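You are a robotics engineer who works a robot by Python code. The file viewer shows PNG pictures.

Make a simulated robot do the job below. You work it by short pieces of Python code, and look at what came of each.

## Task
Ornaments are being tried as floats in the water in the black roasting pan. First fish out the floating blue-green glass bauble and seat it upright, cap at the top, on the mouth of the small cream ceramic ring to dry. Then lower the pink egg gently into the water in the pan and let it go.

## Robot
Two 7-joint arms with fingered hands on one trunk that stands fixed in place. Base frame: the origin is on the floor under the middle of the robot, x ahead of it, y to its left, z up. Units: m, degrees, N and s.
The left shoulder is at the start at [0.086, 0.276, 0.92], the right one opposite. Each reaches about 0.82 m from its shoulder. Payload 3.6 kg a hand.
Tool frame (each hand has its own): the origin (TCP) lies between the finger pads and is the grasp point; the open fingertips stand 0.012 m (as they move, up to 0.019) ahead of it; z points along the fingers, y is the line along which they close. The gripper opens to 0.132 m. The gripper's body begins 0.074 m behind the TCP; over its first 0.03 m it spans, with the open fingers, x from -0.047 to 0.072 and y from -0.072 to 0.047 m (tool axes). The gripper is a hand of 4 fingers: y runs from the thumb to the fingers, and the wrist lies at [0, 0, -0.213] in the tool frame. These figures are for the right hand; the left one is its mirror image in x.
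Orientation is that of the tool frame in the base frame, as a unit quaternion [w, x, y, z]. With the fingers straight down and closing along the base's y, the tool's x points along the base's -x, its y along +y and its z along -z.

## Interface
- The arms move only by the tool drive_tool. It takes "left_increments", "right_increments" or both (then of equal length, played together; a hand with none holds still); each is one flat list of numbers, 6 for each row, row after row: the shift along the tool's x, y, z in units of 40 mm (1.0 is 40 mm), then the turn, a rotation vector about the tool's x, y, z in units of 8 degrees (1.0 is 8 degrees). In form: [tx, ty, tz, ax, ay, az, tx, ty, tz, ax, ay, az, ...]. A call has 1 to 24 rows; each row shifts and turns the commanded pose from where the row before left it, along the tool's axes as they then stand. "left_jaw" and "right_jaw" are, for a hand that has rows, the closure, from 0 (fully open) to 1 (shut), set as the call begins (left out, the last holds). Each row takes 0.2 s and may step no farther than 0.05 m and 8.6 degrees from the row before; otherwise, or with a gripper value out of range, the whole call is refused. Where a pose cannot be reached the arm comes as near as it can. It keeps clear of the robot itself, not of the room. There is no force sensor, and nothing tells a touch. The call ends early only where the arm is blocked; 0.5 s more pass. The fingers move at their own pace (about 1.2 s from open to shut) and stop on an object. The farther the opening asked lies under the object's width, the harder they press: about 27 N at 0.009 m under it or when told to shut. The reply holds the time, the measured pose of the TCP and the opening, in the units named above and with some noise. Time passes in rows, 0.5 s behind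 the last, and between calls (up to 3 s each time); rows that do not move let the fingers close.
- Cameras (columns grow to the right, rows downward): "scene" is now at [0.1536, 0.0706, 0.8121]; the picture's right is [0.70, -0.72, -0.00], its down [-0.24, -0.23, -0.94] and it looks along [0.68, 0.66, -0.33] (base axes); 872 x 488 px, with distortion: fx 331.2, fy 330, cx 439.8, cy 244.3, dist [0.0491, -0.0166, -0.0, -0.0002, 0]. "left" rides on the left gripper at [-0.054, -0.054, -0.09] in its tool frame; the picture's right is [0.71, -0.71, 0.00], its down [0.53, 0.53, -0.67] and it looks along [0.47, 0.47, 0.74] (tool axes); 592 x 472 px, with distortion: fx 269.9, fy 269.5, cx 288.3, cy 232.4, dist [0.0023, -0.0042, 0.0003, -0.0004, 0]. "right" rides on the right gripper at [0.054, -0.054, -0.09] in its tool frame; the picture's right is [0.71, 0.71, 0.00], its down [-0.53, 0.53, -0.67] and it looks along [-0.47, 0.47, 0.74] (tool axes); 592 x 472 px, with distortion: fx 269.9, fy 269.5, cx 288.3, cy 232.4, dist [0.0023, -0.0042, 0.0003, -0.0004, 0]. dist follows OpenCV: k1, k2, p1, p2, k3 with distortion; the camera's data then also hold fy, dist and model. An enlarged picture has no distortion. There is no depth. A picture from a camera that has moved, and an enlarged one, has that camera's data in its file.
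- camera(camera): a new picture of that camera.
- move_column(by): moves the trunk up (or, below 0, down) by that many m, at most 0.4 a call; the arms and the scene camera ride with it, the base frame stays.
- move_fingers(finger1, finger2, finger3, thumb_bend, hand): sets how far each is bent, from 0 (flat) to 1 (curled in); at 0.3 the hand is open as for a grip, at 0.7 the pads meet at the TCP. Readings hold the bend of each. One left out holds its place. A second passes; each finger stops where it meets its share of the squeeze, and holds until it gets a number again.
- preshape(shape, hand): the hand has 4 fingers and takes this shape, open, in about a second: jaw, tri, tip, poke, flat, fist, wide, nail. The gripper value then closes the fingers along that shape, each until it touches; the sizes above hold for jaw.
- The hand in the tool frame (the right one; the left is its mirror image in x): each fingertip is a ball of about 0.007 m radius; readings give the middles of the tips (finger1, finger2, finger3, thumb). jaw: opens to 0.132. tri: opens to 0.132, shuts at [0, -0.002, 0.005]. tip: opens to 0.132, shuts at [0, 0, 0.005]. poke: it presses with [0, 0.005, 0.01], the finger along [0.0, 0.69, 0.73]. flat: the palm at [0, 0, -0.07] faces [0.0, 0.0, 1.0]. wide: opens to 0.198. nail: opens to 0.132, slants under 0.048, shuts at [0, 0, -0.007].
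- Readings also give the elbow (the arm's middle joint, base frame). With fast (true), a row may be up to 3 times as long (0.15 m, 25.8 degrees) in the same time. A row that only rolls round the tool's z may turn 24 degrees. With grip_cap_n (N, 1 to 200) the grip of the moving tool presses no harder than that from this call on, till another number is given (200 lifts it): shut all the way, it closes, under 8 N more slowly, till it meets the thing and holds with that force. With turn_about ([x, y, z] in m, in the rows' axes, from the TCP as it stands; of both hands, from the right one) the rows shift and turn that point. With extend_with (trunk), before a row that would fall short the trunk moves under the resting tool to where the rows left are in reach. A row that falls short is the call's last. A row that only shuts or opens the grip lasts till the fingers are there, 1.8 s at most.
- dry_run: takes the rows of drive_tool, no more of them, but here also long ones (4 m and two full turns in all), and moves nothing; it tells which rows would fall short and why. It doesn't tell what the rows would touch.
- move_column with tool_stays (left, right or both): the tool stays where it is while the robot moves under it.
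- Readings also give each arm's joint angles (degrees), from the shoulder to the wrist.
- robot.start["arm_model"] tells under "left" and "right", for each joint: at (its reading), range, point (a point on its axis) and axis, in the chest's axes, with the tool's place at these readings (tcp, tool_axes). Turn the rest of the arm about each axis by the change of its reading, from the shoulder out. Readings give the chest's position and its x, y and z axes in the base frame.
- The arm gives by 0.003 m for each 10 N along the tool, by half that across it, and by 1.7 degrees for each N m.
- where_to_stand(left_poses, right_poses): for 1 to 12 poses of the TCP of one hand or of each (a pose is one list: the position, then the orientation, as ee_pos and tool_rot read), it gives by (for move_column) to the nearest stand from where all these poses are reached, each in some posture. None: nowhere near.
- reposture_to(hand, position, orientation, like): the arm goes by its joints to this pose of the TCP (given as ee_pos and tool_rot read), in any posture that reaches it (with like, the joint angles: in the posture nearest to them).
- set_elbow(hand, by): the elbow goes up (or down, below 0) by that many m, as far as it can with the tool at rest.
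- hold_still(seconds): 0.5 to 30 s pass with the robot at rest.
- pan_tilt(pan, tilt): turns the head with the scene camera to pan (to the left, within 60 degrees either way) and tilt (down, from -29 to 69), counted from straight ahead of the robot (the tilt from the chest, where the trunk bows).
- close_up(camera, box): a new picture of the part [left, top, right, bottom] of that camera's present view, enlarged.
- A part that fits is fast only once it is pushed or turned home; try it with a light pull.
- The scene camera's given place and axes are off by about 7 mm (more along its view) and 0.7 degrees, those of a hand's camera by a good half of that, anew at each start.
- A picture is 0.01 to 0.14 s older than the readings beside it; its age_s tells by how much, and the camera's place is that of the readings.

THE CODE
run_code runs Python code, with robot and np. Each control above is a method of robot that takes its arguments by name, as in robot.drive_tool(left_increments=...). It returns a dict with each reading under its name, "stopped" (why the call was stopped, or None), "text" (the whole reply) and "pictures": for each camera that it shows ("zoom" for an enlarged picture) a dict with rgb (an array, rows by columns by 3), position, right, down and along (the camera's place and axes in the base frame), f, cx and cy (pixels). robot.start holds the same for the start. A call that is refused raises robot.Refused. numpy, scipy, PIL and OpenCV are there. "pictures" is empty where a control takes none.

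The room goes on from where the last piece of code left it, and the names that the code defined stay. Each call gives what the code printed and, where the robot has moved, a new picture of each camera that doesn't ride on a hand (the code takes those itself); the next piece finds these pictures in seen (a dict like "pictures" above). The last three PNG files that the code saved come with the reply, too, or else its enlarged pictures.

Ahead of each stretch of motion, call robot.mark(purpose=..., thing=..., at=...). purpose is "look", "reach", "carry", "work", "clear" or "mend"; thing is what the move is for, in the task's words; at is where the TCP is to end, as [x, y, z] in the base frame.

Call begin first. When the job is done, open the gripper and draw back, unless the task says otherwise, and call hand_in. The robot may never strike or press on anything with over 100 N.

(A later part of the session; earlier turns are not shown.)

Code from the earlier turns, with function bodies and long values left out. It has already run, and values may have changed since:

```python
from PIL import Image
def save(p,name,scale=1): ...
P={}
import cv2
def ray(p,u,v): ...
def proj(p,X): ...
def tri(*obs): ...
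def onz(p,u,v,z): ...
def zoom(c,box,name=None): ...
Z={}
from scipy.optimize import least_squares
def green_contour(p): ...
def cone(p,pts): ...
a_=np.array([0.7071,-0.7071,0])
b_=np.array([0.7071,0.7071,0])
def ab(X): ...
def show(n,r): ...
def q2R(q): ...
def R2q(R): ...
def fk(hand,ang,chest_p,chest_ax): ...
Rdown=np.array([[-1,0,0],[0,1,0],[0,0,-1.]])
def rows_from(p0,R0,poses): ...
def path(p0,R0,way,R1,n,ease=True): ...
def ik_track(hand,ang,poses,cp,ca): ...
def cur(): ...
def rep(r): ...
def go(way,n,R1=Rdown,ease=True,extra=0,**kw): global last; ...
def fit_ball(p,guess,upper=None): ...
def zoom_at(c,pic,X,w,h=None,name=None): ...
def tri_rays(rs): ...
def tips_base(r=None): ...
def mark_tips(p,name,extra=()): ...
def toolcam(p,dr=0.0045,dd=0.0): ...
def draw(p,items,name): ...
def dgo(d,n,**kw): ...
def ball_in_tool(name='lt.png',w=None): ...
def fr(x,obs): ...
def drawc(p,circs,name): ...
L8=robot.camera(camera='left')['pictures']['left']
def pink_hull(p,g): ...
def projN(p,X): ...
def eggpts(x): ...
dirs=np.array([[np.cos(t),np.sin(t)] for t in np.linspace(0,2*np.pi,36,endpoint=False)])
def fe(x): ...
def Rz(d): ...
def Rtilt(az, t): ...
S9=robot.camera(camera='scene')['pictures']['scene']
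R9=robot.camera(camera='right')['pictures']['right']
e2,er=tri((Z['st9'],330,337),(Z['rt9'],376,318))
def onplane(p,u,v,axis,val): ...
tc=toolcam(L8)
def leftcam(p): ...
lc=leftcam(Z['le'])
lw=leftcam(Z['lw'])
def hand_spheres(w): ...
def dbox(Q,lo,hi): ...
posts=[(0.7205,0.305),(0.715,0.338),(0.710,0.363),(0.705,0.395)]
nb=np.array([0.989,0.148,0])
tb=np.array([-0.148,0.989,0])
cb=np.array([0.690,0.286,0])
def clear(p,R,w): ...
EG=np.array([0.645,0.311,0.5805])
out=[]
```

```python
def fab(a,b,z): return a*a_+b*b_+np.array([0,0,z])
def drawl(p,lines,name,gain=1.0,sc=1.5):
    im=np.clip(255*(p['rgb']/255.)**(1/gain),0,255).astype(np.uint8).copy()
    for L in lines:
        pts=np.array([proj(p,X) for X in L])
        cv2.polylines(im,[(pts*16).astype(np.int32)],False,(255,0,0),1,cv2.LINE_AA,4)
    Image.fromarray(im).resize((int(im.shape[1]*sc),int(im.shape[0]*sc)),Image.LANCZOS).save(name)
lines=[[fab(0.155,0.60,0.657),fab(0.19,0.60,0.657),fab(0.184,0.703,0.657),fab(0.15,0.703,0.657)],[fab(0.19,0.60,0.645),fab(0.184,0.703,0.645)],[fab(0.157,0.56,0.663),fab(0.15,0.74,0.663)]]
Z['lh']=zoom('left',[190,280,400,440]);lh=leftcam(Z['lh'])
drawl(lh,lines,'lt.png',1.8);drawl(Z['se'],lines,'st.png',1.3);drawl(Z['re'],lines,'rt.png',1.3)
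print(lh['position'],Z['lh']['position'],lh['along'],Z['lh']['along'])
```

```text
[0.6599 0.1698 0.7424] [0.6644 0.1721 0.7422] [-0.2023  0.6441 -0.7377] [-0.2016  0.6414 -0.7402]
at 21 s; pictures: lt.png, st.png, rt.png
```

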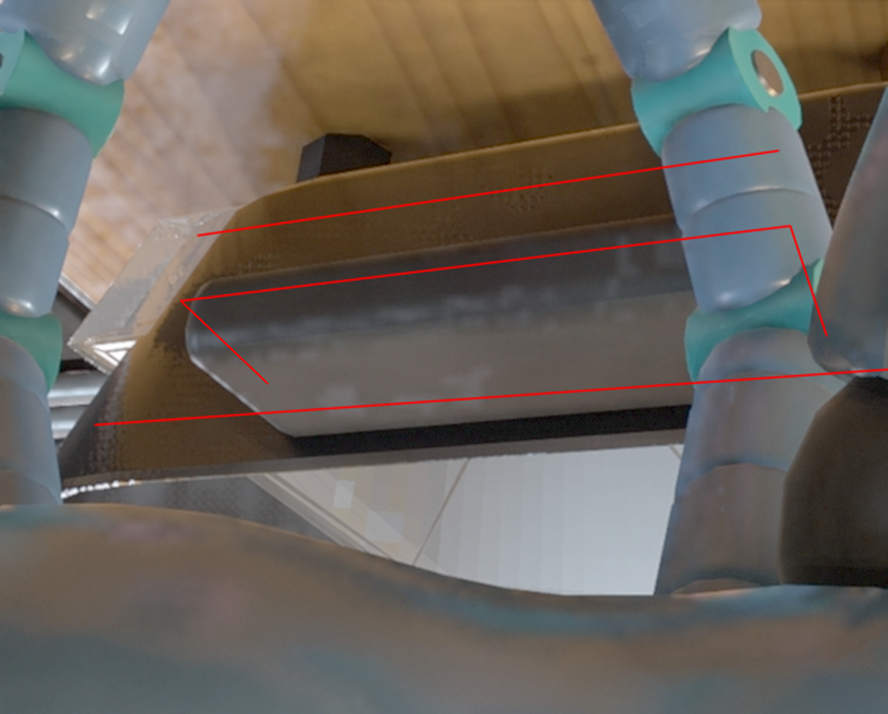

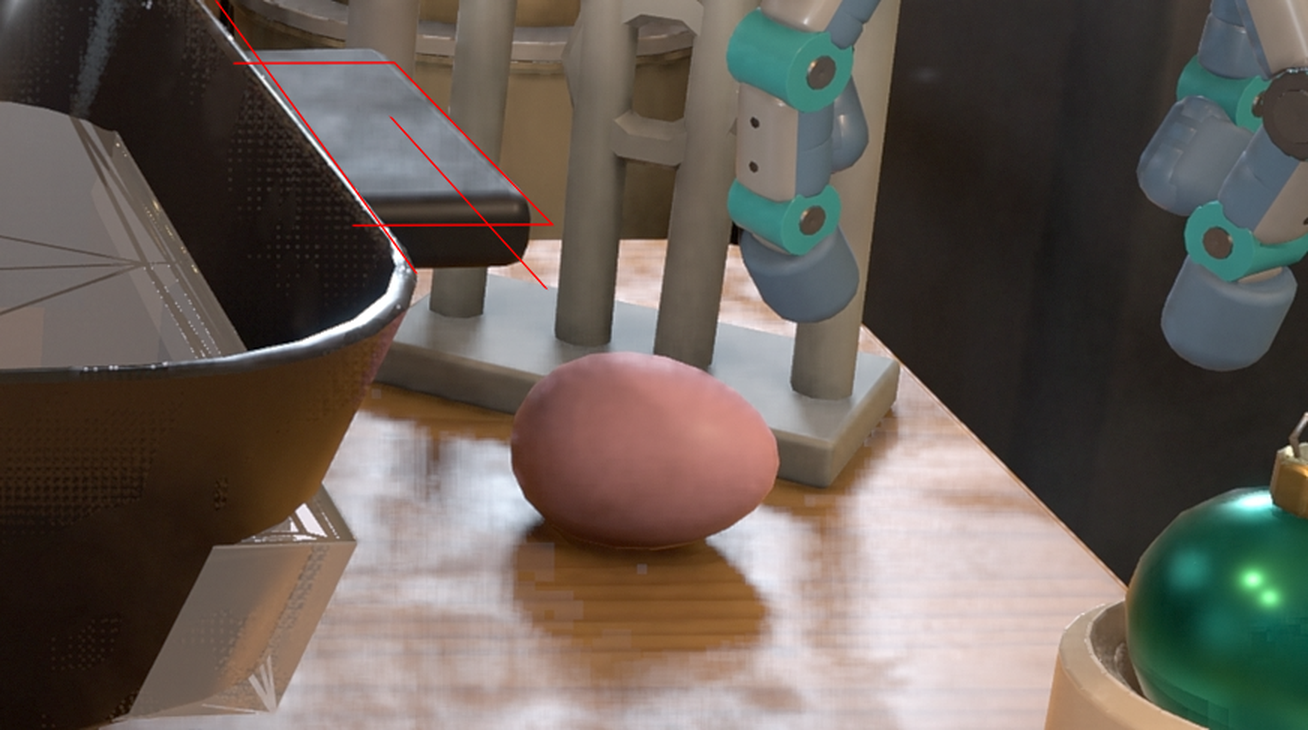

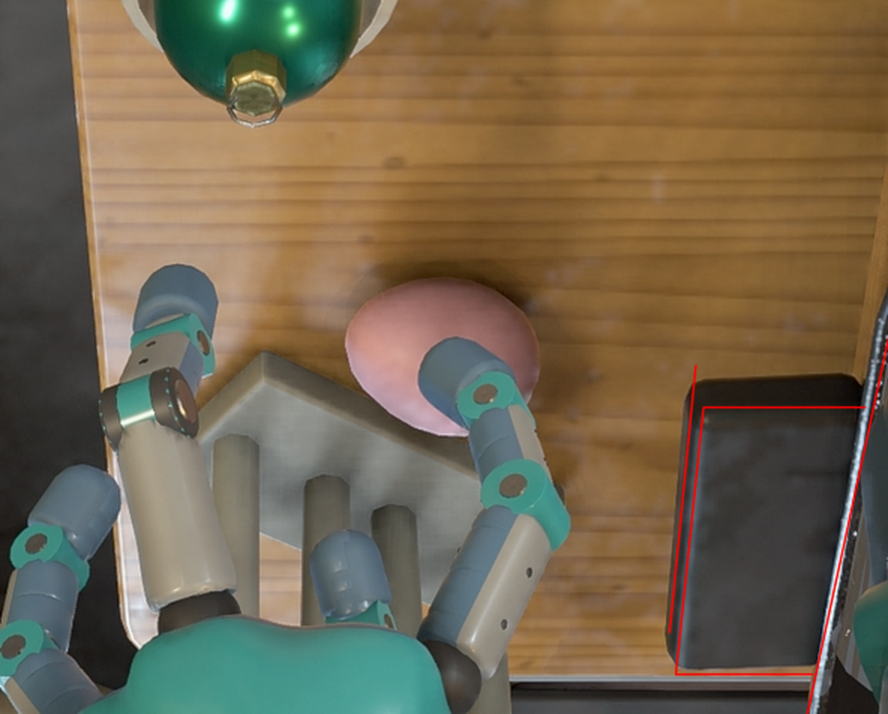

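```python
def hand_spheres(w):
    k=(w-0.042)/0.033
    J=[(0.036,-0.078),(0.049+0.0085*k,-0.039-0.004*k),(0.039+0.014*k,-0.012-0.003*k),(w/2+0.007,0.005)]
    S=[]
    for d in [(1,0),(0,1),(-1,0),(0,-1)]:
        e=np.array([d[0],d[1],0]);l=np.array([-d[1],d[0],0]);z=np.array([0,0,1])
        for i,((r0,z0),(r1,z1)) in enumerate(zip(J[:-1],J[1:])):
            for t in np.linspace(0,1,6):
                for s in (-1,1):
                    S.append([*(e*(r0+(r1-r0)*t)+z*(z0+(z1-z0)*t)+l*s*0.002),0.008 if i==0 else 0.0072])
        for (r,zz),rad in zip(J[1:3],[0.008,0.007]):
            for t in np.linspace(0,2*np.pi,10,endpoint=False):
                for s in (-1,1): S.append([*(e*(r+rad*np.cos(t))+z*(zz+rad*np.sin(t))+l*s*0.0088),0.0003])
    for z,r in [(-0.082,0.039),(-0.095,0.039),(-0.11,0.034),(-0.13,0.028),(-0.15,0.028),(-0.17,0.03)]:
        for t in np.linspace(0,2*np.pi,24,endpoint=False): S.append([r*np.cos(t),r*np.sin(t),z,0.008])
    S.append([0,0,-0.213,0.06]);S.append([-0.06,-0.06,-0.10,0.022]);S.append([-0.05,-0.05,-0.125,0.01])
    return np.array(S)
from functools import lru_cache
HS=lru_cache(None)(hand_spheres)
EG=np.array([0.6455,0.311,0.5815]);eyaw=np.radians(-68)
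from scipy.spatial import cKDTree
ET=cKDTree(eggpts(np.r_[EG,eyaw,0.0278,0.0207,0.106,0]))
def clear(p,R,w):
    S=HS(round(w,3));X=p+S[:,:3]@R.T;r=S[:,3]
    Q=np.c_[X@a_,X@b_,X[:,2]];o={}
    Qh=Q.copy();Qh[:,0]+=0.06*(Q[:,1]-0.6)
    o['handle']=(dbox(Qh,[0.1,0.597,0.649],[0.192,0.705,0.665])-r).min()
    o['pan']=(dbox(Q,[-0.21,0.507,0.62],[0.157,0.78,0.671])-r).min()
    o['posts']=min((np.linalg.norm(np.c_[X[:,0]-x,X[:,1]-y,np.maximum(0,X[:,2]-0.803)],axis=1)-r-0.008).min() for x,y in posts)
    o['base']=(dbox(np.c_[(X-cb)@nb,(X-cb)@tb,X[:,2]],[0,0,0.5],[0.05,0.115,0.574])-r).min()
    o['desk']=(X[:,2]-r-0.561).min()
    o['bauble']=(np.linalg.norm(np.c_[X[:,0]-0.567,X[:,1]-0.169,np.maximum(0,X[:,2]-0.63)],axis=1)-r-0.03).min()
    m=X[:,2]<0.62
    o['egg']=(ET.query(X[m])[0]-r[m]).min() if m.any() else 0.03
    return {k:round(float(v),4) for k,v in o.items()}
out=[]
for yaw in [-30,-23,-15,-8,0]:
    for az in [60,75,90,105]:
        for t in [12,16,20]:
            R=Rtilt(az,t)@Rz(yaw)@Rdown
            for w in [0.058,0.062,0.066]:
                for dx,dy in [(0,0),(0,-0.003),(-0.002,-0.002)]:
                    g=EG-0.006*R[:,2]+[dx,dy,0];m=clear(g,R,w)
                    out.append((min(m['handle'],m['posts'],m['base']+0.002,m['desk']+0.004,m['egg']+0.003),yaw,az,t,w,dx,dy,m))
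for yaw in [-30,-23,-15,-8,0]:
    for o in sorted([o for o in out if o[1]==yaw],key=lambda o:-o[0])[:3]: print(o)
```

```text
(0.006, -30, 90, 20, 0.058, 0, 0, {'handle': 0.0062, 'pan': 0.0309, 'posts': 0.0224, 'base': 0.004, 'desk': 0.0032, 'bauble': 0.055, 'egg': 0.0035})
(0.0059, -30, 75, 20, 0.058, 0, 0, {'handle': 0.0059, 'pan': 0.0267, 'posts': 0.0238, 'base': 0.0052, 'desk': 0.0022, 'bauble': 0.0482, 'egg': 0.0033})
(0.0055, -30, 75, 20, 0.058, -0.002, -0.002, {'handle': 0.0058, 'pan': 0.0267, 'posts': 0.0266, 'base': 0.0072, 'desk': 0.0022, 'bauble': 0.0458, 'egg': 0.0025})
(0.006, -23, 75, 20, 0.058, 0, 0, {'handle': 0.0077, 'pan': 0.0278, 'posts': 0.0196, 'base': 0.0042, 'desk': 0.002, 'bauble': 0.058, 'egg': 0.004})
(0.0056, -23, 75, 16, 0.058, 0, 0, {'handle': 0.0056, 'pan': 0.0261, 'posts': 0.0188, 'base': 0.0043, 'desk': 0.0044, 'bauble': 0.0599, 'egg': 0.0039})
(0.0054, -23, 75, 16, 0.062, 0, -0.003, {'handle': 0.0068, 'pan': 0.0273, 'posts': 0.0192, 'base': 0.0034, 'desk': 0.0038, 'bauble': 0.0562, 'egg': 0.0037})
(0.0068, -15, 60, 16, 0.066, 0, -0.003, {'handle': 0.0072, 'pan': 0.0256, 'posts': 0.015, 'base': 0.0048, 'desk': 0.0035, 'bauble': 0.0555, 'egg': 0.0046})
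(0.006200000000000001, -15, 60, 20, 0.058, 0, 0, {'handle': 0.0075, 'pan': 0.0259, 'posts': 0.0181, 'base': 0.0067, 'desk': 0.0022, 'bauble': 0.0581, 'egg': 0.0034})
(0.006, -15, 60, 16, 0.058, 0, 0, {'handle': 0.006, 'pan': 0.0252, 'posts': 0.0162, 'base': 0.0063, 'desk': 0.0045, 'bauble': 0.0601, 'egg': 0.0033})
(0.0072, -8, 60, 16, 0.062, 0, 0, {'handle': 0.0072, 'pan': 0.0275, 'posts': 0.0121, 'base': 0.0057, 'desk': 0.0043, 'bauble': 0.0611, 'egg': 0.0046})
(0.0072, -8, 60, 16, 0.066, 0, 0, {'handle': 0.0072, 'pan': 0.0267, 'posts': 0.0113, 'base': 0.0053, 'desk': 0.0038, 'bauble': 0.0601, 'egg': 0.0066})
(0.0071, -8, 60, 16, 0.066, -0.002, -0.002, {'handle': 0.0071, 'pan': 0.0267, 'posts': 0.0139, 'base': 0.006, 'desk': 0.0038, 'bauble': 0.0573, 'egg': 0.0044})
(0.0066, 0, 60, 12, 0.062, 0, 0, {'handle': 0.0066, 'pan': 0.0315, 'posts': 0.0101, 'base': 0.0053, 'desk': 0.0072, 'bauble': 0.0673, 'egg': 0.0039})
(0.0066, 0, 60, 12, 0.066, 0, 0, {'handle': 0.0066, 'pan': 0.0308, 'posts': 0.0091, 'base': 0.0052, 'desk': 0.0069, 'bauble': 0.0664, 'egg': 0.0059})
(0.0066, 0, 60, 16, 0.062, 0, 0, {'handle': 0.0066, 'pan': 0.0322, 'posts': 0.012, 'base': 0.0065, 'desk': 0.0049, 'bauble': 0.0649, 'egg': 0.004})
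at 21 s; pictures: none, as the robot has not moved
```

```python
from scipy.optimize import minimize
def score(m): return min(m['handle'],m['posts'],m['base']+0.002,m['desk']+0.004,m['egg']+0.002)
out=[]
for yaw in [-16,-12,-8]:
    for az in [55,62,70,78]:
        for t in [14,16,18]:
            R=Rtilt(az,t)@Rz(yaw)@Rdown
            for w in [0.066,0.07]:
                for dx,dy in [(0,0),(0,-0.002),(0.001,-0.003),(0,-0.004)]:
                    g=EG-0.006*R[:,2]+[dx,dy,0];m=clear(g,R,w);out.append((round(score(m),4),yaw,az,t,w,dx,dy,m))
for o in sorted(out,key=lambda o:-o[0])[:6]: print(o)
Rg2=Rtilt(62,16)@Rz(-12)@Rdown;G2=EG-0.006*Rg2[:,2]+[0,-0.002,0];print(G2,clear(G2,Rg2,0.067))
for h in [0.005,0.01,0.015,0.02,0.025,0.03,0.035,0.04,0.05,0.06]:
    best=max(((min(score(clear(G2+[dx,dy,h],Rg2,0.067)),0.012)-0.01*np.hypot(dx,dy),dx,dy) for dx in np.arange(-0.012,0.013,0.002) for dy in np.arange(-0.05,0.001,0.002)))
    print(h,np.round(best,4),clear(G2+[best[1],best[2],h],Rg2,0.067))
```

```text
(0.0077, -8, 55, 16, 0.07, 0.001, -0.003, {'handle': 0.0077, 'pan': 0.0276, 'posts': 0.0113, 'base': 0.006, 'desk': 0.0037, 'bauble': 0.0572, 'egg': 0.0059})
(0.0075, -8, 55, 14, 0.07, 0.001, -0.003, {'handle': 0.0075, 'pan': 0.0274, 'posts': 0.0099, 'base': 0.0055, 'desk': 0.005, 'bauble': 0.0583, 'egg': 0.0059})
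(0.0073, -12, 55, 16, 0.07, 0.001, -0.003, {'handle': 0.0073, 'pan': 0.0256, 'posts': 0.0121, 'base': 0.0054, 'desk': 0.0034, 'bauble': 0.0557, 'egg': 0.0064})
(0.0072, -12, 55, 16, 0.07, 0, -0.004, {'handle': 0.0072, 'pan': 0.0256, 'posts': 0.0134, 'base': 0.0056, 'desk': 0.0034, 'bauble': 0.0543, 'egg': 0.0053})
(0.0069, -8, 62, 16, 0.066, 0, 0, {'handle': 0.0081, 'pan': 0.0272, 'posts': 0.0109, 'base': 0.0049, 'desk': 0.0037, 'bauble': 0.0602, 'egg': 0.0066})
(0.0068, -12, 55, 14, 0.07, 0.001, -0.003, {'handle': 0.0068, 'pan': 0.0254, 'posts': 0.0113, 'base': 0.0049, 'desk': 0.0047, 'bauble': 0.0568, 'egg': 0.0064})
[0.6447 0.3075 0.5873] {'handle': 0.0079, 'pan': 0.0264, 'posts': 0.0131, 'base': 0.0044, 'desk': 0.0034, 'bauble': 0.0569, 'egg': 0.0056}
0.005 [ 0.0077  0.002  -0.002 ] {'handle': 0.0077, 'pan': 0.0292, 'posts': 0.0118, 'base': 0.0089, 'desk': 0.0084, 'bauble': 0.0565, 'egg': 0.0067}
0.01 [ 0.0082  0.004  -0.006 ] {'handle': 0.0083, 'pan': 0.0335, 'posts': 0.0118, 'base': 0.0138, 'desk': 0.0134, 'bauble': 0.0547, 'egg': 0.0065}
0.015 [ 0.0086  0.006  -0.014 ] {'handle': 0.0099, 'pan': 0.0406, 'posts': 0.0153, 'base': 0.0189, 'desk': 0.0184, 'bauble': 0.0502, 'egg': 0.0068}
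0.02 [ 0.0115  0.012  -0.05  ] {'handle': 0.036, 'pan': 0.0703, 'posts': 0.0377, 'base': 0.0375, 'desk': 0.0234, 'bauble': 0.0365, 'egg': 0.01}
0.025 [ 0.0118  0.01   -0.018 ] {'handle': 0.013, 'pan': 0.0462, 'posts': 0.0163, 'base': 0.0294, 'desk': 0.0284, 'bauble': 0.0507, 'egg': 0.0105}
0.03 [ 0.0118  0.012  -0.016 ] {'handle': 0.0132, 'pan': 0.0462, 'posts': 0.0136, 'base': 0.0341, 'desk': 0.0334, 'bauble': 0.0539, 'egg': 0.0119}
0.035 [ 0.0118  0.012  -0.016 ] {'handle': 0.0132, 'pan': 0.0462, 'posts': 0.0136, 'base': 0.0391, 'desk': 0.0384, 'bauble': 0.0547, 'egg': 0.0156}
0.04 [ 0.0118  0.012  -0.016 ] {'handle': 0.0132, 'pan': 0.0462, 'posts': 0.0136, 'base': 0.044, 'desk': 0.0434, 'bauble': 0.0557, 'egg': 0.0195}
0.05 [ 0.0118  0.01   -0.014 ] {'handle': 0.0127, 'pan': 0.0436, 'posts': 0.0128, 'base': 0.0539, 'desk': 0.0534, 'bauble': 0.0584, 'egg': 0.03}
0.06 [ 0.0118  0.008  -0.014 ] {'handle': 0.013, 'pan': 0.044, 'posts': 0.014, 'base': 0.0638, 'desk': 0.0634, 'bauble': 0.061, 'egg': 0.03}
at 21 s; pictures: none, as the robot has not moved
```

```python
G2=np.array([0.6452,0.3072,0.5873])
p,R=cur();pp=path(p,R,[G2+[0.008,-0.026,0.032]],Rg2,6)
for q,Q in pp: print(q,clear(q,Q,0.075))
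print(robot.dry_run(left_increments=rows_from(p,R,pp+[(G2,Rg2)]))['text'])
ok=all(score(clear(q,Q,0.075))>0.009 and clear(q,Q,0.075)['bauble']>0.012 for q,Q in pp)
if ok:
    robot.mark(purpose='reach',thing='pink egg',at=[float(x) for x in G2])
    last=robot.drive_tool(left_increments=rows_from(p,R,pp),left_jaw=0.483);rep(last)
    Z['se2']=zoom_at('scene',S9,EG+[0,0,0.04],130,110,name='st.png')
    Z['re2']=zoom_at('right',R9,EG+[0,0,0.02],120,120,name='rt.png')
    Z['le2']=zoom('left',[80,100,480,420],'lt.png')
```

```text
[0.6429 0.2484 0.6496] {'handle': 0.0288, 'pan': 0.0601, 'posts': 0.0421, 'base': 0.0729, 'desk': 0.0722, 'bauble': 0.0287, 'egg': 0.03}
[0.6449 0.2549 0.6436] {'handle': 0.0263, 'pan': 0.0569, 'posts': 0.0417, 'base': 0.0681, 'desk': 0.0647, 'bauble': 0.0312, 'egg': 0.03}
[0.6474 0.2629 0.6362] {'handle': 0.0215, 'pan': 0.0538, 'posts': 0.0415, 'base': 0.062, 'desk': 0.0554, 'bauble': 0.0361, 'egg': 0.03}
[0.65   0.271  0.6287] {'handle': 0.0179, 'pan': 0.0516, 'posts': 0.0351, 'base': 0.0514, 'desk': 0.0461, 'bauble': 0.0384, 'egg': 0.0553}
[0.652  0.2775 0.6227] {'handle': 0.0164, 'pan': 0.0502, 'posts': 0.0273, 'base': 0.0433, 'desk': 0.0386, 'bauble': 0.0412, 'egg': 0.0252}
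[0.6532 0.2812 0.6193] {'handle': 0.0157, 'pan': 0.0494, 'posts': 0.0229, 'base': 0.0389, 'desk': 0.0344, 'bauble': 0.0435, 'egg': 0.0211}
every row is in reach
left fingertips at the last pose, as now bent (base frame): [[0.69, 0.301, 0.585], [0.656, 0.352, 0.593], [0.604, 0.32, 0.578], [0.639, 0.268, 0.57]]
stopped None t 22.9 pos [0.6543, 0.2832, 0.6175] rot [0.055, 0.103, 0.985, 0.126] w 0.0682
 tips [[-0.0404, -0.0003, 0.0066], [-0.0002, 0.0411, 0.0053], [0.0414, 0.0001, 0.005], [0.0004, -0.0415, 0.005]] bend [0.49, 0.49, 0.49, 0.49]
 ang [86.1, 41.4, -75.3, 60.3, -108.6, 82.2, -62.7] elbow [0.3812, 0.3751, 0.8776] [0.0043 0.5348 0.8776] chest [0.0445, 0.0004, 0.908]
at 23 s; pictures: scene, st.png, rt.png, lt.png
```

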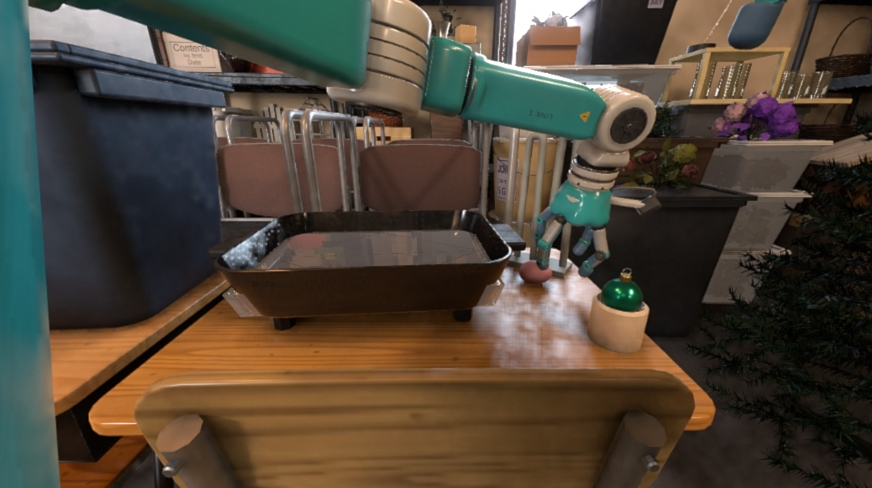

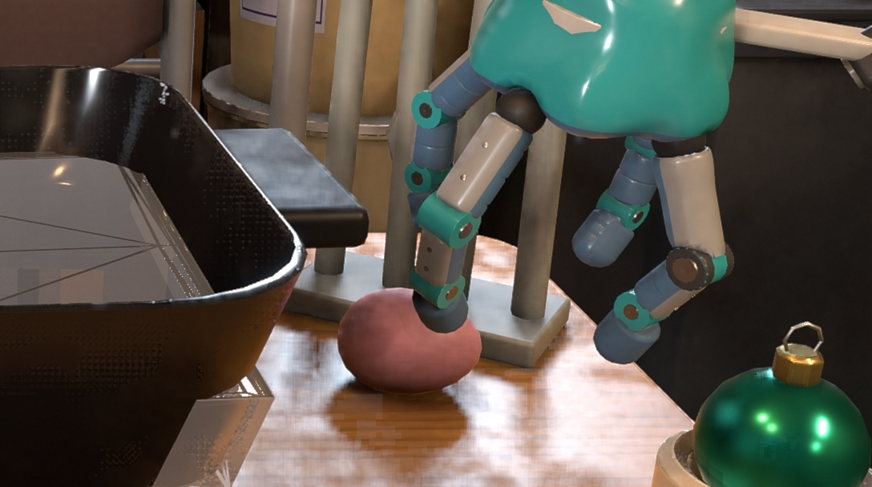

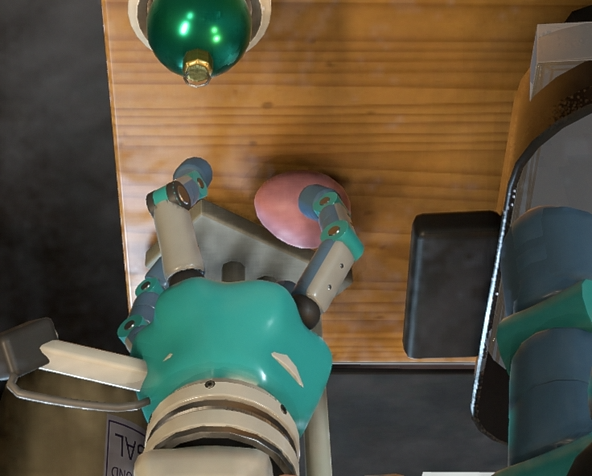

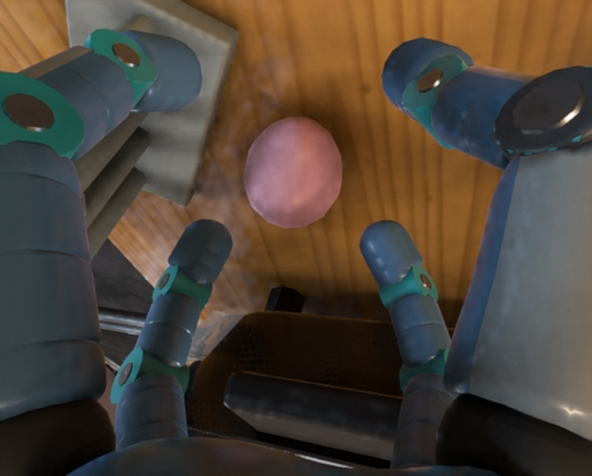

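```python
lc=leftcam(Z['le2'])
show('L+S',tri((lc,293,171),(Z['se2'],409,340)))
show('L+R',tri((lc,293,171),(Z['re2'],303,210)))
show('S+R',tri((Z['se2'],409,340),(Z['re2'],303,210)))
print(proj(Z['se2'],[0.6465,0.3099,0.5779]),proj(Z['re2'],[0.6465,0.3099,0.5779]),proj(lc,EG))
def overlay(p,name,pos=None,R=None,w=0.068):
    if pos is None: pos,R=cur()
    S=HS(w);X=pos+S[:,:3]@R.T;im=p['rgb'].copy()
    im=cv2.resize(im,None,fx=1.5,fy=1.5,interpolation=cv2.INTER_CUBIC)
    uv=projN(p,X)*1.5
    for (u,v),x,r in zip(uv,X,S[:,3]):
        rr=max(1,int(1.5*p['f']*r/((x-p['position'])@p['along'])))
        if r<0.001: cv2.circle(im,(int(u),int(v)),1,(255,0,0),-1)
    for t in range(4):
        for x in [pos+R@np.array([np.cos(t*np.pi/2)*(w/2+.007),np.sin(t*np.pi/2)*(w/2+.007),0.005])]:
            u,v=projN(p,x[None])[0]*1.5;cv2.circle(im,(int(u),int(v)),int(1.5*p['f']*.007/((x-p['position'])@p['along'])),(255,255,0),1)
    m=(S[:,2]==-0.082)
    for u,v in uv[m]: cv2.circle(im,(int(u),int(v)),2,(255,0,255),-1)
    Image.fromarray(im).save(name)
overlay(Z['se2'],'st.png');overlay(Z['re2'],'rt.png');overlay(lc,'lt.png')
```

```text
L+S [0.6449 0.3198 0.5796] ab [0.2299 0.6821 0.5796] [0.0002, 0.0002]
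L+R [0.6452 0.3171 0.5801] ab [0.232  0.6805 0.5801] [0.0012, 0.0012]
S+R [0.6467 0.3196 0.5779] ab [0.2313 0.6832 0.5779] [0.0015, 0.0015]
[433.9289 350.281 ] [293.0041 203.6254] [300.7687 163.1437]
at 23 s; pictures: st.png, rt.png, lt.png
```

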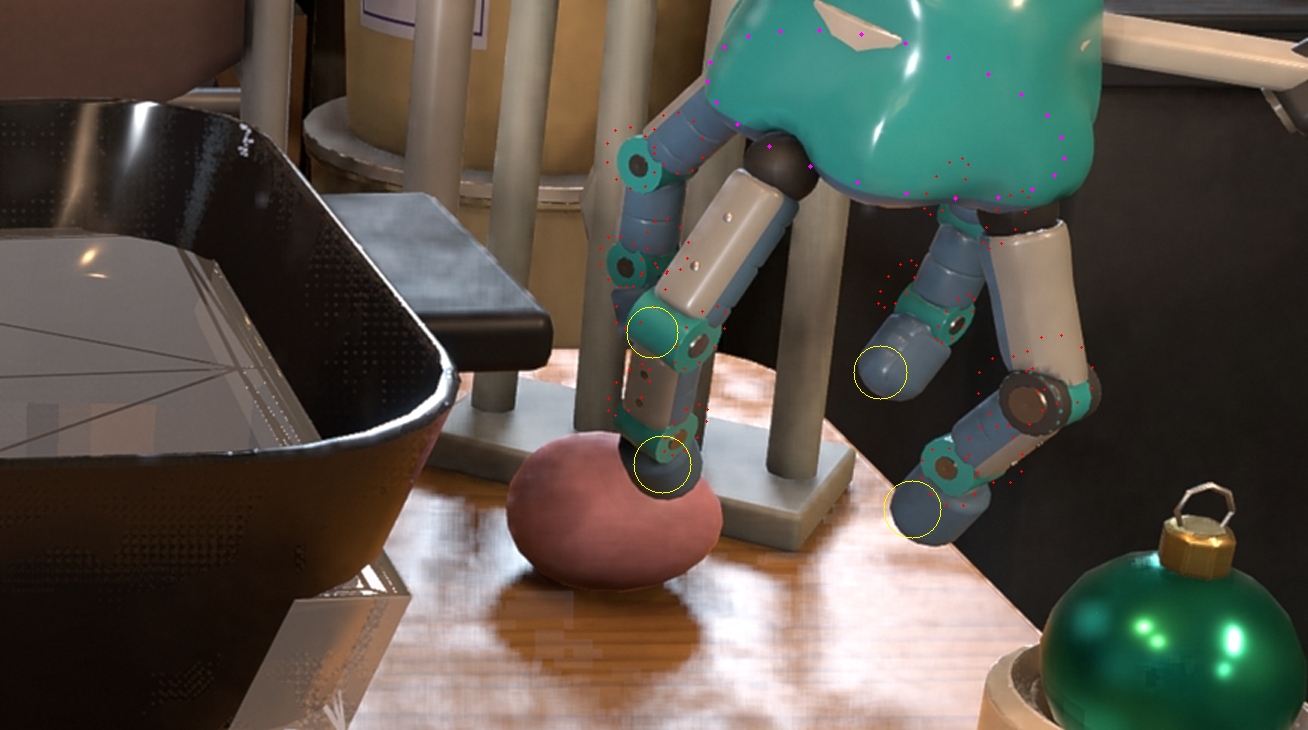

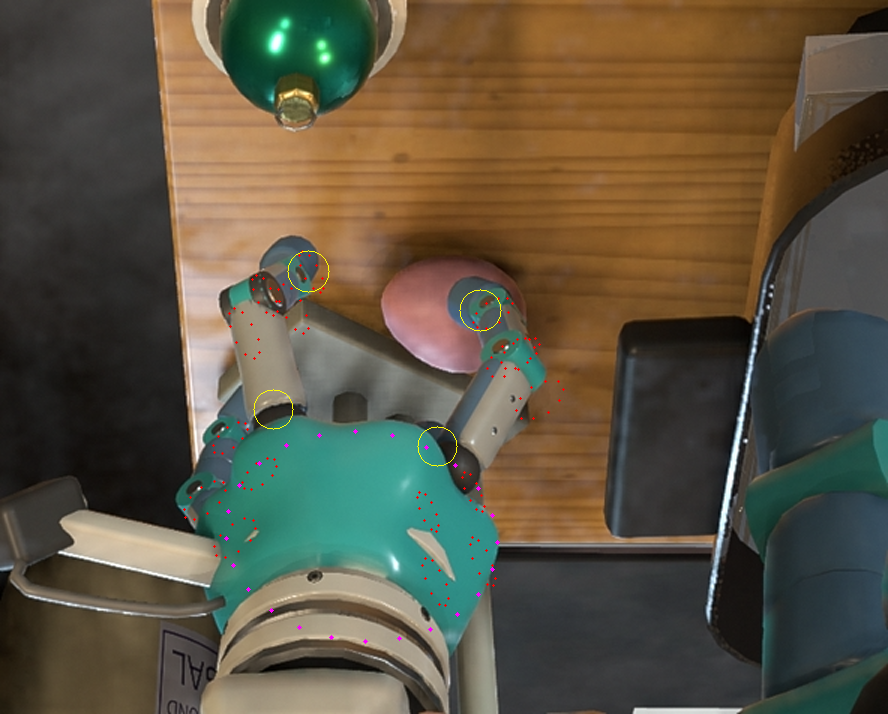

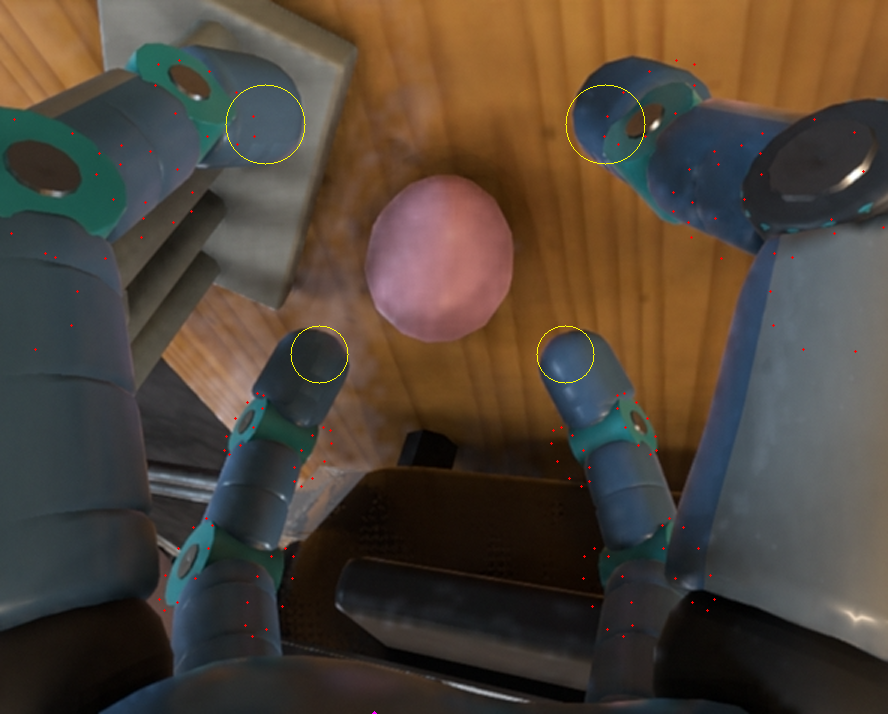

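```python
last=robot.hold_still(seconds=1.0);rep(last)
Z['se3']=zoom_at('scene',S9,EG+[0,0,0.04],130,110,name='st.png')
Z['le3']=zoom('left',[80,100,480,420],'lt.png')
for a,b in [('le2','le3'),('se2','se3')]:
    for k in (a,b):
        g=(293,171) if k[0]=='l' else (409,340)
        h=pink_hull(Z[k],np.array(g));print(k,h.min(0),h.max(0))
```

```text
stopped None t 23.9 pos [0.6543, 0.2832, 0.6176] rot [0.055, 0.103, 0.985, 0.126] w 0.0682
 tips [[-0.0404, -0.0003, 0.0066], [-0.0002, 0.0411, 0.0053], [0.0414, 0.0001, 0.005], [0.0004, -0.0415, 0.005]] bend [0.49, 0.49, 0.49, 0.49]
 ang [86.1, 41.4, -75.3, 60.3, -108.6, 82.2, -62.8] elbow [0.3774, 0.3791, 0.8792] [-0.0012  0.5349  0.8792] chest [0.0445, 0.0003, 0.908]
le2 [243. 118.] [340. 227.]
le3 [243. 118.] [341. 227.]
se2 [339. 287.] [481. 385.]
se3 [339. 287.] [481. 385.]
at 24 s; pictures: scene, st.png, lt.png
```

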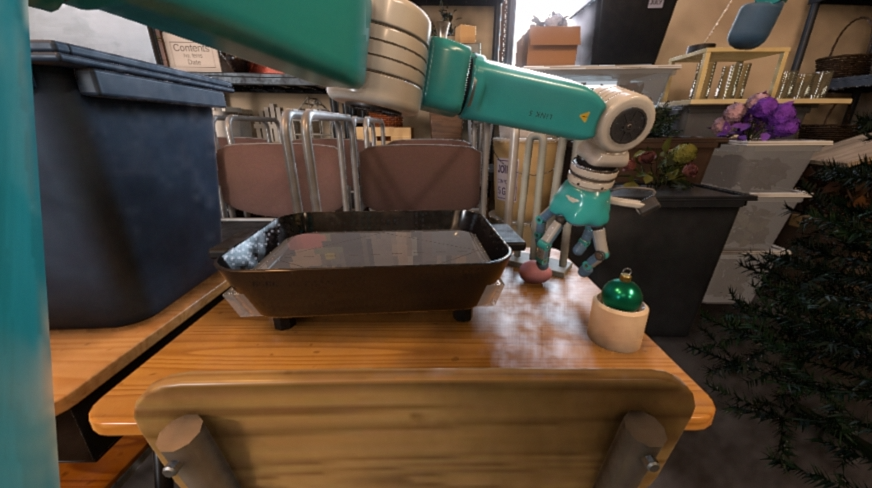

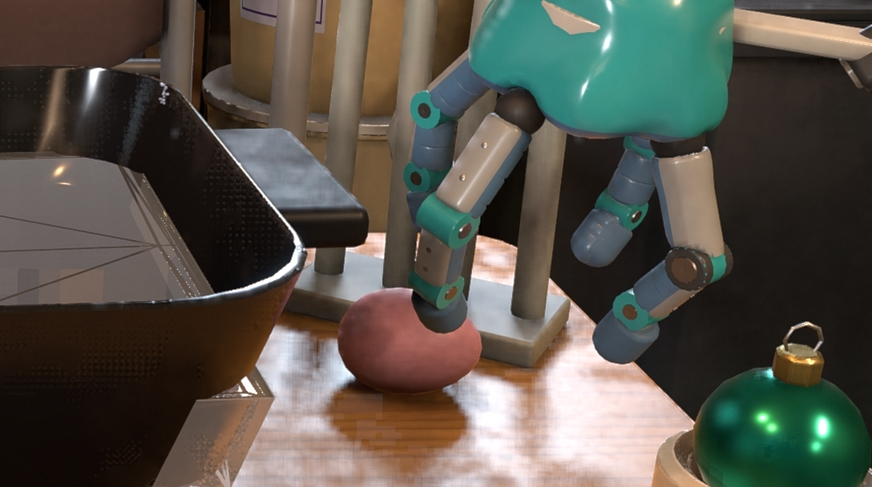

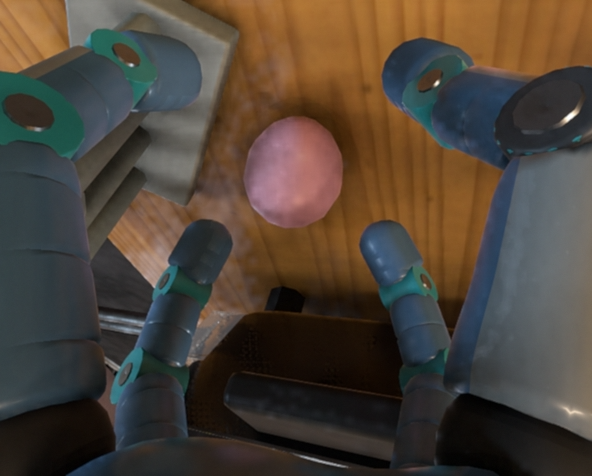

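```python
lc=leftcam(Z['le3'])
def fit_edge(obs):
    def f(x):
        P0=fab(x[0],0.65,x[1]);D=fab(x[2],1,0);out=[]
        for p,u,v in obs:
            o,d=ray(p,u,v);n=np.cross(d,D);n/=np.linalg.norm(n);out.append((P0-o)@n)
        return out
    s=least_squares(f,[0.187,0.655,-0.05]);return s.x,np.round(s.fun,4)
print('bottom',fit_edge([(lh,137,188),(lh,450,143),(lc,235,372),(lc,400,397),(Z['re2'],411,222),(Z['re2'],403,350)]))
print('top',fit_edge([(lh,130,228),(lh,450,190),(lc,226,402),(lc,395,425),(Z['se3'],290,130),(Z['se3'],365,205)]))
show('far corner',tri((lh,127,215),(lc,225,395),(Z['re2'],405,356)))
print('base edge',[onz(lc,u,v,0.573) for u,v in [(233,33),(186,198)]])
print('posts',[onz(lc,u,v,0.573) for u,v in [(136,137),(131,181)]])
show('post3',tri((lc,136,137),(Z['se3'],398,280)));show('post4',tri((lc,131,181),(Z['se3'],329,268)))
show('base corner',tri((lc,233,33),(Z['se3'],532,345)))
# egg axis from the left view
hl=pink_hull(Z['le3'],np.array([293,171]))
def fe2(x):
    X=eggpts(np.r_[x[:2],0.5805,x[2],0.0278,0.0207,0.106,0]);return (projN(lc,X)@dirs.T).max(0)-(hl@dirs.T).max(0)
s=least_squares(fe2,[0.645,0.319,np.radians(-68)],x_scale=[.001,.001,.05]);print(s.x,np.degrees(s.x[2]),np.std(s.fun),np.mean(s.fun))
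```

```text
bottom (array([ 0.1894,  0.6526, -0.0802]), array([ 0.002 ,  0.002 , -0.0012, -0.0022, -0.0004, -0.0006]))
top (array([ 0.1833,  0.661 , -0.0783]), array([ 0.0011,  0.0011,  0.0005, -0.003 , -0.0007,  0.0001]))
far corner [0.6251 0.3622 0.6602] ab [0.1859 0.6982 0.6602] [0.0018, 0.0008, 0.0023]
base edge [array([0.6926, 0.284 , 0.573 ]), array([0.6758, 0.3903, 0.573 ])]
posts [array([0.7105, 0.3645, 0.573 ]), array([0.7052, 0.4023, 0.573 ])]
post3 [0.7099 0.3611 0.5753] ab [0.2466 0.7573 0.5753] [0.0002, 0.0002]
post4 [0.7041 0.3932 0.5759] ab [0.2198 0.7759 0.5759] [0.0021, 0.0021]
base corner [0.6929 0.2891 0.5699] ab [0.2855 0.6943 0.5699] [0.0023, 0.0023]
[ 0.6446  0.32   -1.1989] -68.69371744930301 1.1467051006406208 0.698227216286695
at 24 s; pictures: none, as the robot has not moved
```

```python
EG=np.array([0.6448,0.3195,0.5805]);eyaw=np.radians(-68.5)
ET=cKDTree(eggpts(np.r_[EG,eyaw,0.0278,0.0207,0.106,0]))
posts=[(0.7205,0.305),(0.715,0.338),(0.710,0.362),(0.7045,0.394)]
cb=np.array([0.6915,0.286,0])
def clear(p,R,w):
    S=HS(round(w,3));X=p+S[:,:3]@R.T;r=S[:,3]
    Q=np.c_[X@a_,X@b_,X[:,2]];o={}
    Qh=Q.copy();Qh[:,0]+=0.07*(Q[:,1]-0.65)
    o['handle']=(dbox(Qh,[0.1,0.597,0.649],[0.188,0.702,0.664])-r).min()
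    o['pan']=(dbox(Q,[-0.21,0.507,0.62],[0.157,0.78,0.671])-r).min()
    o['posts']=min((np.linalg.norm(np.c_[X[:,0]-x,X[:,1]-y,np.maximum(0,X[:,2]-0.803)],axis=1)-r-0.008).min() for x,y in posts)
    o['base']=(dbox(np.c_[(X-cb)@nb,(X-cb)@tb,X[:,2]],[0,0,0.5],[0.05,0.115,0.574])-r).min()
    o['desk']=(X[:,2]-r-0.560).min()
    o['bauble']=(np.linalg.norm(np.c_[X[:,0]-0.567,X[:,1]-0.169,np.maximum(0,X[:,2]-0.63)],axis=1)-r-0.03).min()
    m=X[:,2]<0.62
    o['egg']=(ET.query(X[m])[0]-r[m]).min() if m.any() else 0.03
    return {k:round(float(v),4) for k,v in o.items()}
rng=np.random.default_rng(0)
def ev(x):
    yaw,az,t,w,dx,dy,dz=x;R=Rtilt(az,t)@Rz(yaw)@Rdown;g=EG-dz*R[:,2]+[dx,dy,0];m=clear(g,R,w);return score(m),m,g,R
for ylo,yhi in [(-28,-18),(-18,-8),(-8,5)]:
    lo=np.array([ylo,40,10,0.06,-0.005,-0.007,0.005]);hi=np.array([yhi,110,26,0.074,0.005,0.002,0.008])
    best=None
    for i in range(2500):
        x=lo+(hi-lo)*rng.random(7) if i<600 else np.clip(best[1]+(hi-lo)*0.08*rng.standard_normal(7),lo,hi)
        sc=ev(x)[0]
        if best is None or sc>=best[0]: best=(sc,x)
    print(best[1],ev(best[1])[:3])
```

```text
[-18.      57.636   19.0909   0.0697   0.0046  -0.007    0.008 ] (0.0067, {'handle': 0.0068, 'pan': 0.0232, 'posts': 0.0118, 'base': 0.0051, 'desk': 0.0027, 'bauble': 0.0575, 'egg': 0.0052}, array([0.648 , 0.3103, 0.5881]))
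[-9.9005 58.3473 17.8526  0.0703  0.005  -0.005   0.008 ] (0.008, {'handle': 0.0086, 'pan': 0.0256, 'posts': 0.0083, 'base': 0.0064, 'desk': 0.004, 'bauble': 0.0621, 'egg': 0.006}, array([0.6485, 0.3124, 0.5881]))
[-3.9801 64.1057 18.145   0.0683  0.0024 -0.0019  0.008 ] (0.008, {'handle': 0.0081, 'pan': 0.0268, 'posts': 0.0084, 'base': 0.0063, 'desk': 0.004, 'bauble': 0.066, 'egg': 0.0061}, array([0.6461, 0.3154, 0.5881]))
at 24 s; pictures: none, as the robot has not moved
```

```python
sc,m,G3,Rg3=ev([-9,60,18,0.068,0.0035,-0.004,0.007]);print(G3,m)
for h in [0.004,0.008,0.012,0.016,0.02,0.025,0.03]:
    best=max(((min(score(clear(G3+[dx,dy,h],Rg3,0.068)),0.011)-0.03*np.hypot(dx,dy),dx,dy) for dx in np.arange(-0.006,0.013,0.001) for dy in np.arange(-0.03,0.001,0.001)))
    print(h,np.round(best,4),clear(G3+[best[1],best[2],h],Rg3,0.068))
p,R=cur();print(p-G3)
pp=path(p,R,[G3+[0.006,-0.015,0.019],G3+[0.002,-0.005,0.008],G3],Rg3,8)
for q,Q in pp: print(q-G3,clear(q,Q,0.068))
```

```text
[0.6472 0.3136 0.5872] {'handle': 0.0081, 'pan': 0.0251, 'posts': 0.0088, 'base': 0.0052, 'desk': 0.0032, 'bauble': 0.0631, 'egg': 0.0051}
0.004 [ 0.0077  0.001  -0.002 ] {'handle': 0.0081, 'pan': 0.0272, 'posts': 0.0086, 'base': 0.0092, 'desk': 0.0072, 'bauble': 0.0621, 'egg': 0.0058}
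0.008 [ 0.0078  0.002  -0.005 ] {'handle': 0.0089, 'pan': 0.03, 'posts': 0.0083, 'base': 0.0132, 'desk': 0.0112, 'bauble': 0.0604, 'egg': 0.006}
0.012 [ 0.0082  0.002  -0.009 ] {'handle': 0.0085, 'pan': 0.0328, 'posts': 0.0091, 'base': 0.0172, 'desk': 0.0152, 'bauble': 0.0573, 'egg': 0.0066}
0.016 [ 0.0091  0.006  -0.017 ] {'handle': 0.0119, 'pan': 0.0413, 'posts': 0.0097, 'base': 0.0212, 'desk': 0.0192, 'bauble': 0.0544, 'egg': 0.0076}
0.02 [ 0.0104  0.005  -0.019 ] {'handle': 0.0111, 'pan': 0.042, 'posts': 0.0119, 'base': 0.0252, 'desk': 0.0232, 'bauble': 0.0524, 'egg': 0.01}
0.025 [ 0.0104  0.007  -0.02  ] {'handle': 0.0117, 'pan': 0.0442, 'posts': 0.0113, 'base': 0.0302, 'desk': 0.0282, 'bauble': 0.0535, 'egg': 0.0129}
0.03 [ 0.0104  0.007  -0.02  ] {'handle': 0.0116, 'pan': 0.0442, 'posts': 0.0113, 'base': 0.0352, 'desk': 0.0332, 'bauble': 0.0538, 'egg': 0.0159}
[ 0.0071 -0.0304  0.0304]
[ 0.007  -0.0278  0.0288] {'handle': 0.0154, 'pan': 0.0481, 'posts': 0.0195, 'base': 0.0341, 'desk': 0.0331, 'bauble': 0.0482, 'egg': 0.0181}
[ 0.0069 -0.0235  0.0259] {'handle': 0.0127, 'pan': 0.0451, 'posts': 0.0156, 'base': 0.0305, 'desk': 0.03, 'bauble': 0.0505, 'egg': 0.0146}
[ 0.0064 -0.0183  0.0219] {'handle': 0.0096, 'pan': 0.0414, 'posts': 0.0113, 'base': 0.0263, 'desk': 0.0258, 'bauble': 0.0535, 'egg': 0.0108}
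[ 0.0055 -0.013   0.0171] {'handle': 0.0076, 'pan': 0.0373, 'posts': 0.0081, 'base': 0.0217, 'desk': 0.0208, 'bauble': 0.0567, 'egg': 0.0073}
[ 0.0034 -0.008   0.0118] {'handle': 0.0082, 'pan': 0.0326, 'posts': 0.0076, 'base': 0.0166, 'desk': 0.0153, 'bauble': 0.0589, 'egg': 0.006}
[ 0.0016 -0.0041  0.0068] {'handle': 0.0081, 'pan': 0.0288, 'posts': 0.0085, 'base': 0.0117, 'desk': 0.0101, 'bauble': 0.0608, 'egg': 0.0059}
[ 0.0006 -0.0015  0.0026] {'handle': 0.0082, 'pan': 0.0264, 'posts': 0.0087, 'base': 0.0077, 'desk': 0.0058, 'bauble': 0.0622, 'egg': 0.0053}
[0. 0. 0.] {'handle': 0.0081, 'pan': 0.0251, 'posts': 0.0088, 'base': 0.0052, 'desk': 0.0032, 'bauble': 0.0631, 'egg': 0.0051}
at 24 s; pictures: none, as the robot has not moved
```

```python
robot.mark(purpose='reach',thing='pink egg',at=[float(x) for x in G3])
pp=path(p,R,[G3+[0.006,-0.017,0.019],G3+[0.002,-0.006,0.009],G3],Rg3,7)
last=robot.drive_tool(left_increments=rows_from(p,R,pp));rep(last)
Z['se4']=zoom_at('scene',S9,EG+[0,0,0.04],130,110,name='st.png')
Z['re4']=zoom_at('right',R9,EG+[0,0,0.02],120,120,name='rt.png')
Z['le4']=zoom('left',[80,130,480,450],'lt.png')
lc=leftcam(Z['le4']);hl=pink_hull(Z['le4'],np.array([293,171]))
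s=least_squares(fe2,[0.645,0.319,np.radians(-68)],x_scale=[.001,.001,.05]);print(s.x,np.degrees(s.x[2]),np.std(s.fun),np.mean(s.fun))
p,R=cur();print(R.T@(np.r_[s.x[:2],0.5805]-p))
```

```text
stopped None t 25.9 pos [0.6473, 0.314, 0.5885] rot [0.067, 0.08, 0.984, 0.142] w 0.0682
 tips [[-0.0404, -0.0003, 0.0066], [-0.0002, 0.0411, 0.0053], [0.0414, 0.0001, 0.005], [0.0004, -0.0415, 0.005]] bend [0.49, 0.49, 0.49, 0.49]
 ang [82.6, 43.9, -76.8, 62.6, -111.6, 78.7, -59.3] elbow [0.3729, 0.3974, 0.8627] [-0.0173  0.5447  0.8627] chest [0.0445, 0.0003, 0.908]
[ 0.6436  0.3212 -1.1911] -68.24743747691275 1.625569269202347 -0.21045338631186905
[0.0058 0.004  0.009 ]
at 26 s; pictures: scene, st.png, rt.png, lt.png
```

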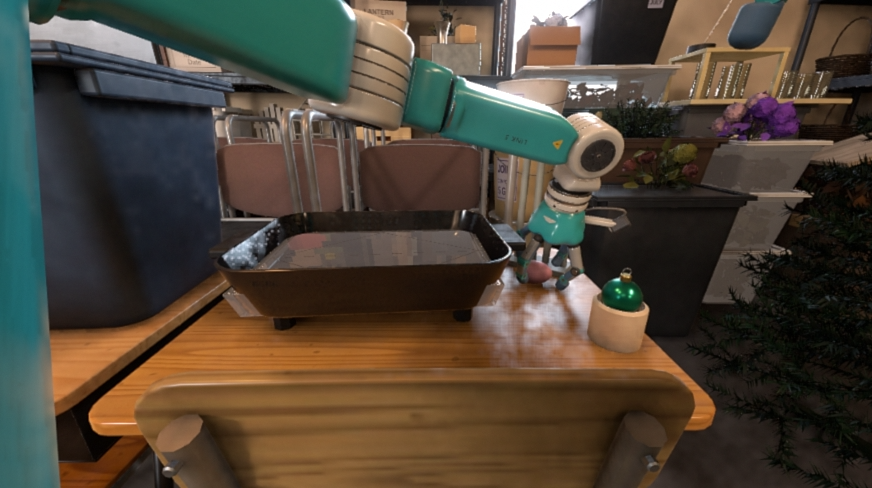

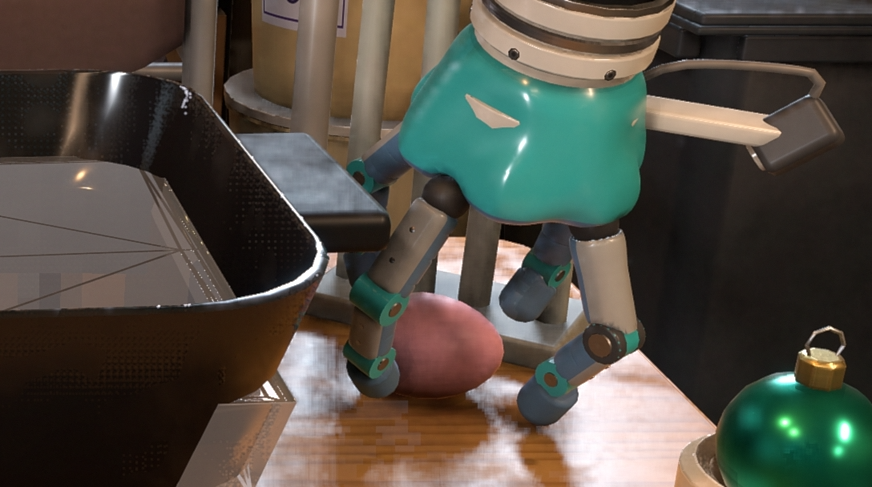

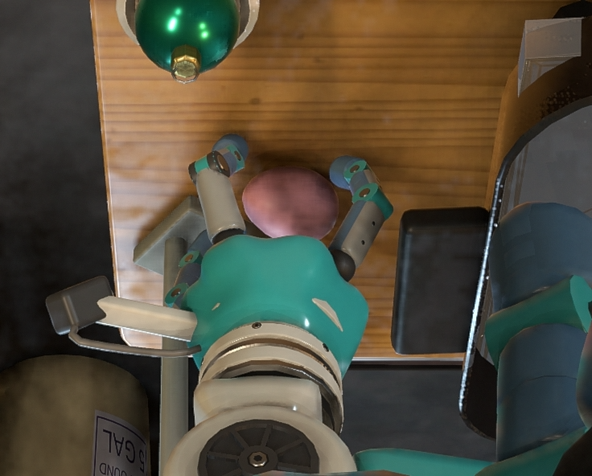

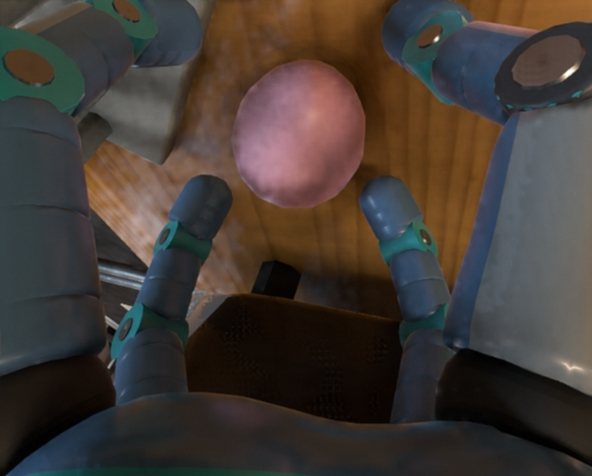

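```python
p,R=cur()
rows=rows_from(p,R,[(p+[0,0.0005,-0.0015],R)])+[0.0]*6*6
last=robot.drive_tool(left_increments=rows,left_jaw=1.0,grip_cap_n=6);rep(last)
Z['se5']=zoom_at('scene',S9,EG+[0,0,0.04],130,110,name='st.png')
Z['re5']=zoom_at('right',R9,EG+[0,0,0.02],120,120,name='rt.png')
Z['le5']=zoom('left',[80,130,480,450],'lt.png')
```

```text
stopped None t 27.8 pos [0.6477, 0.3135, 0.5866] rot [0.067, 0.08, 0.984, 0.142] w 0.0406
 tips [[-0.0166, -0.0009, 0.0051], [0.0, 0.0288, 0.0048], [0.0313, 0.0004, 0.0047], [0.0, -0.0292, 0.0053]] bend [0.64, 0.57, 0.55, 0.57]
 ang [82.5, 43.8, -76.9, 62.4, -111.7, 78.5, -59.4] elbow [0.3729, 0.3974, 0.8627] [-0.0173  0.5447  0.8627] chest [0.0444, 0.0003, 0.908]
at 28 s; pictures: scene, st.png, rt.png, lt.png
```

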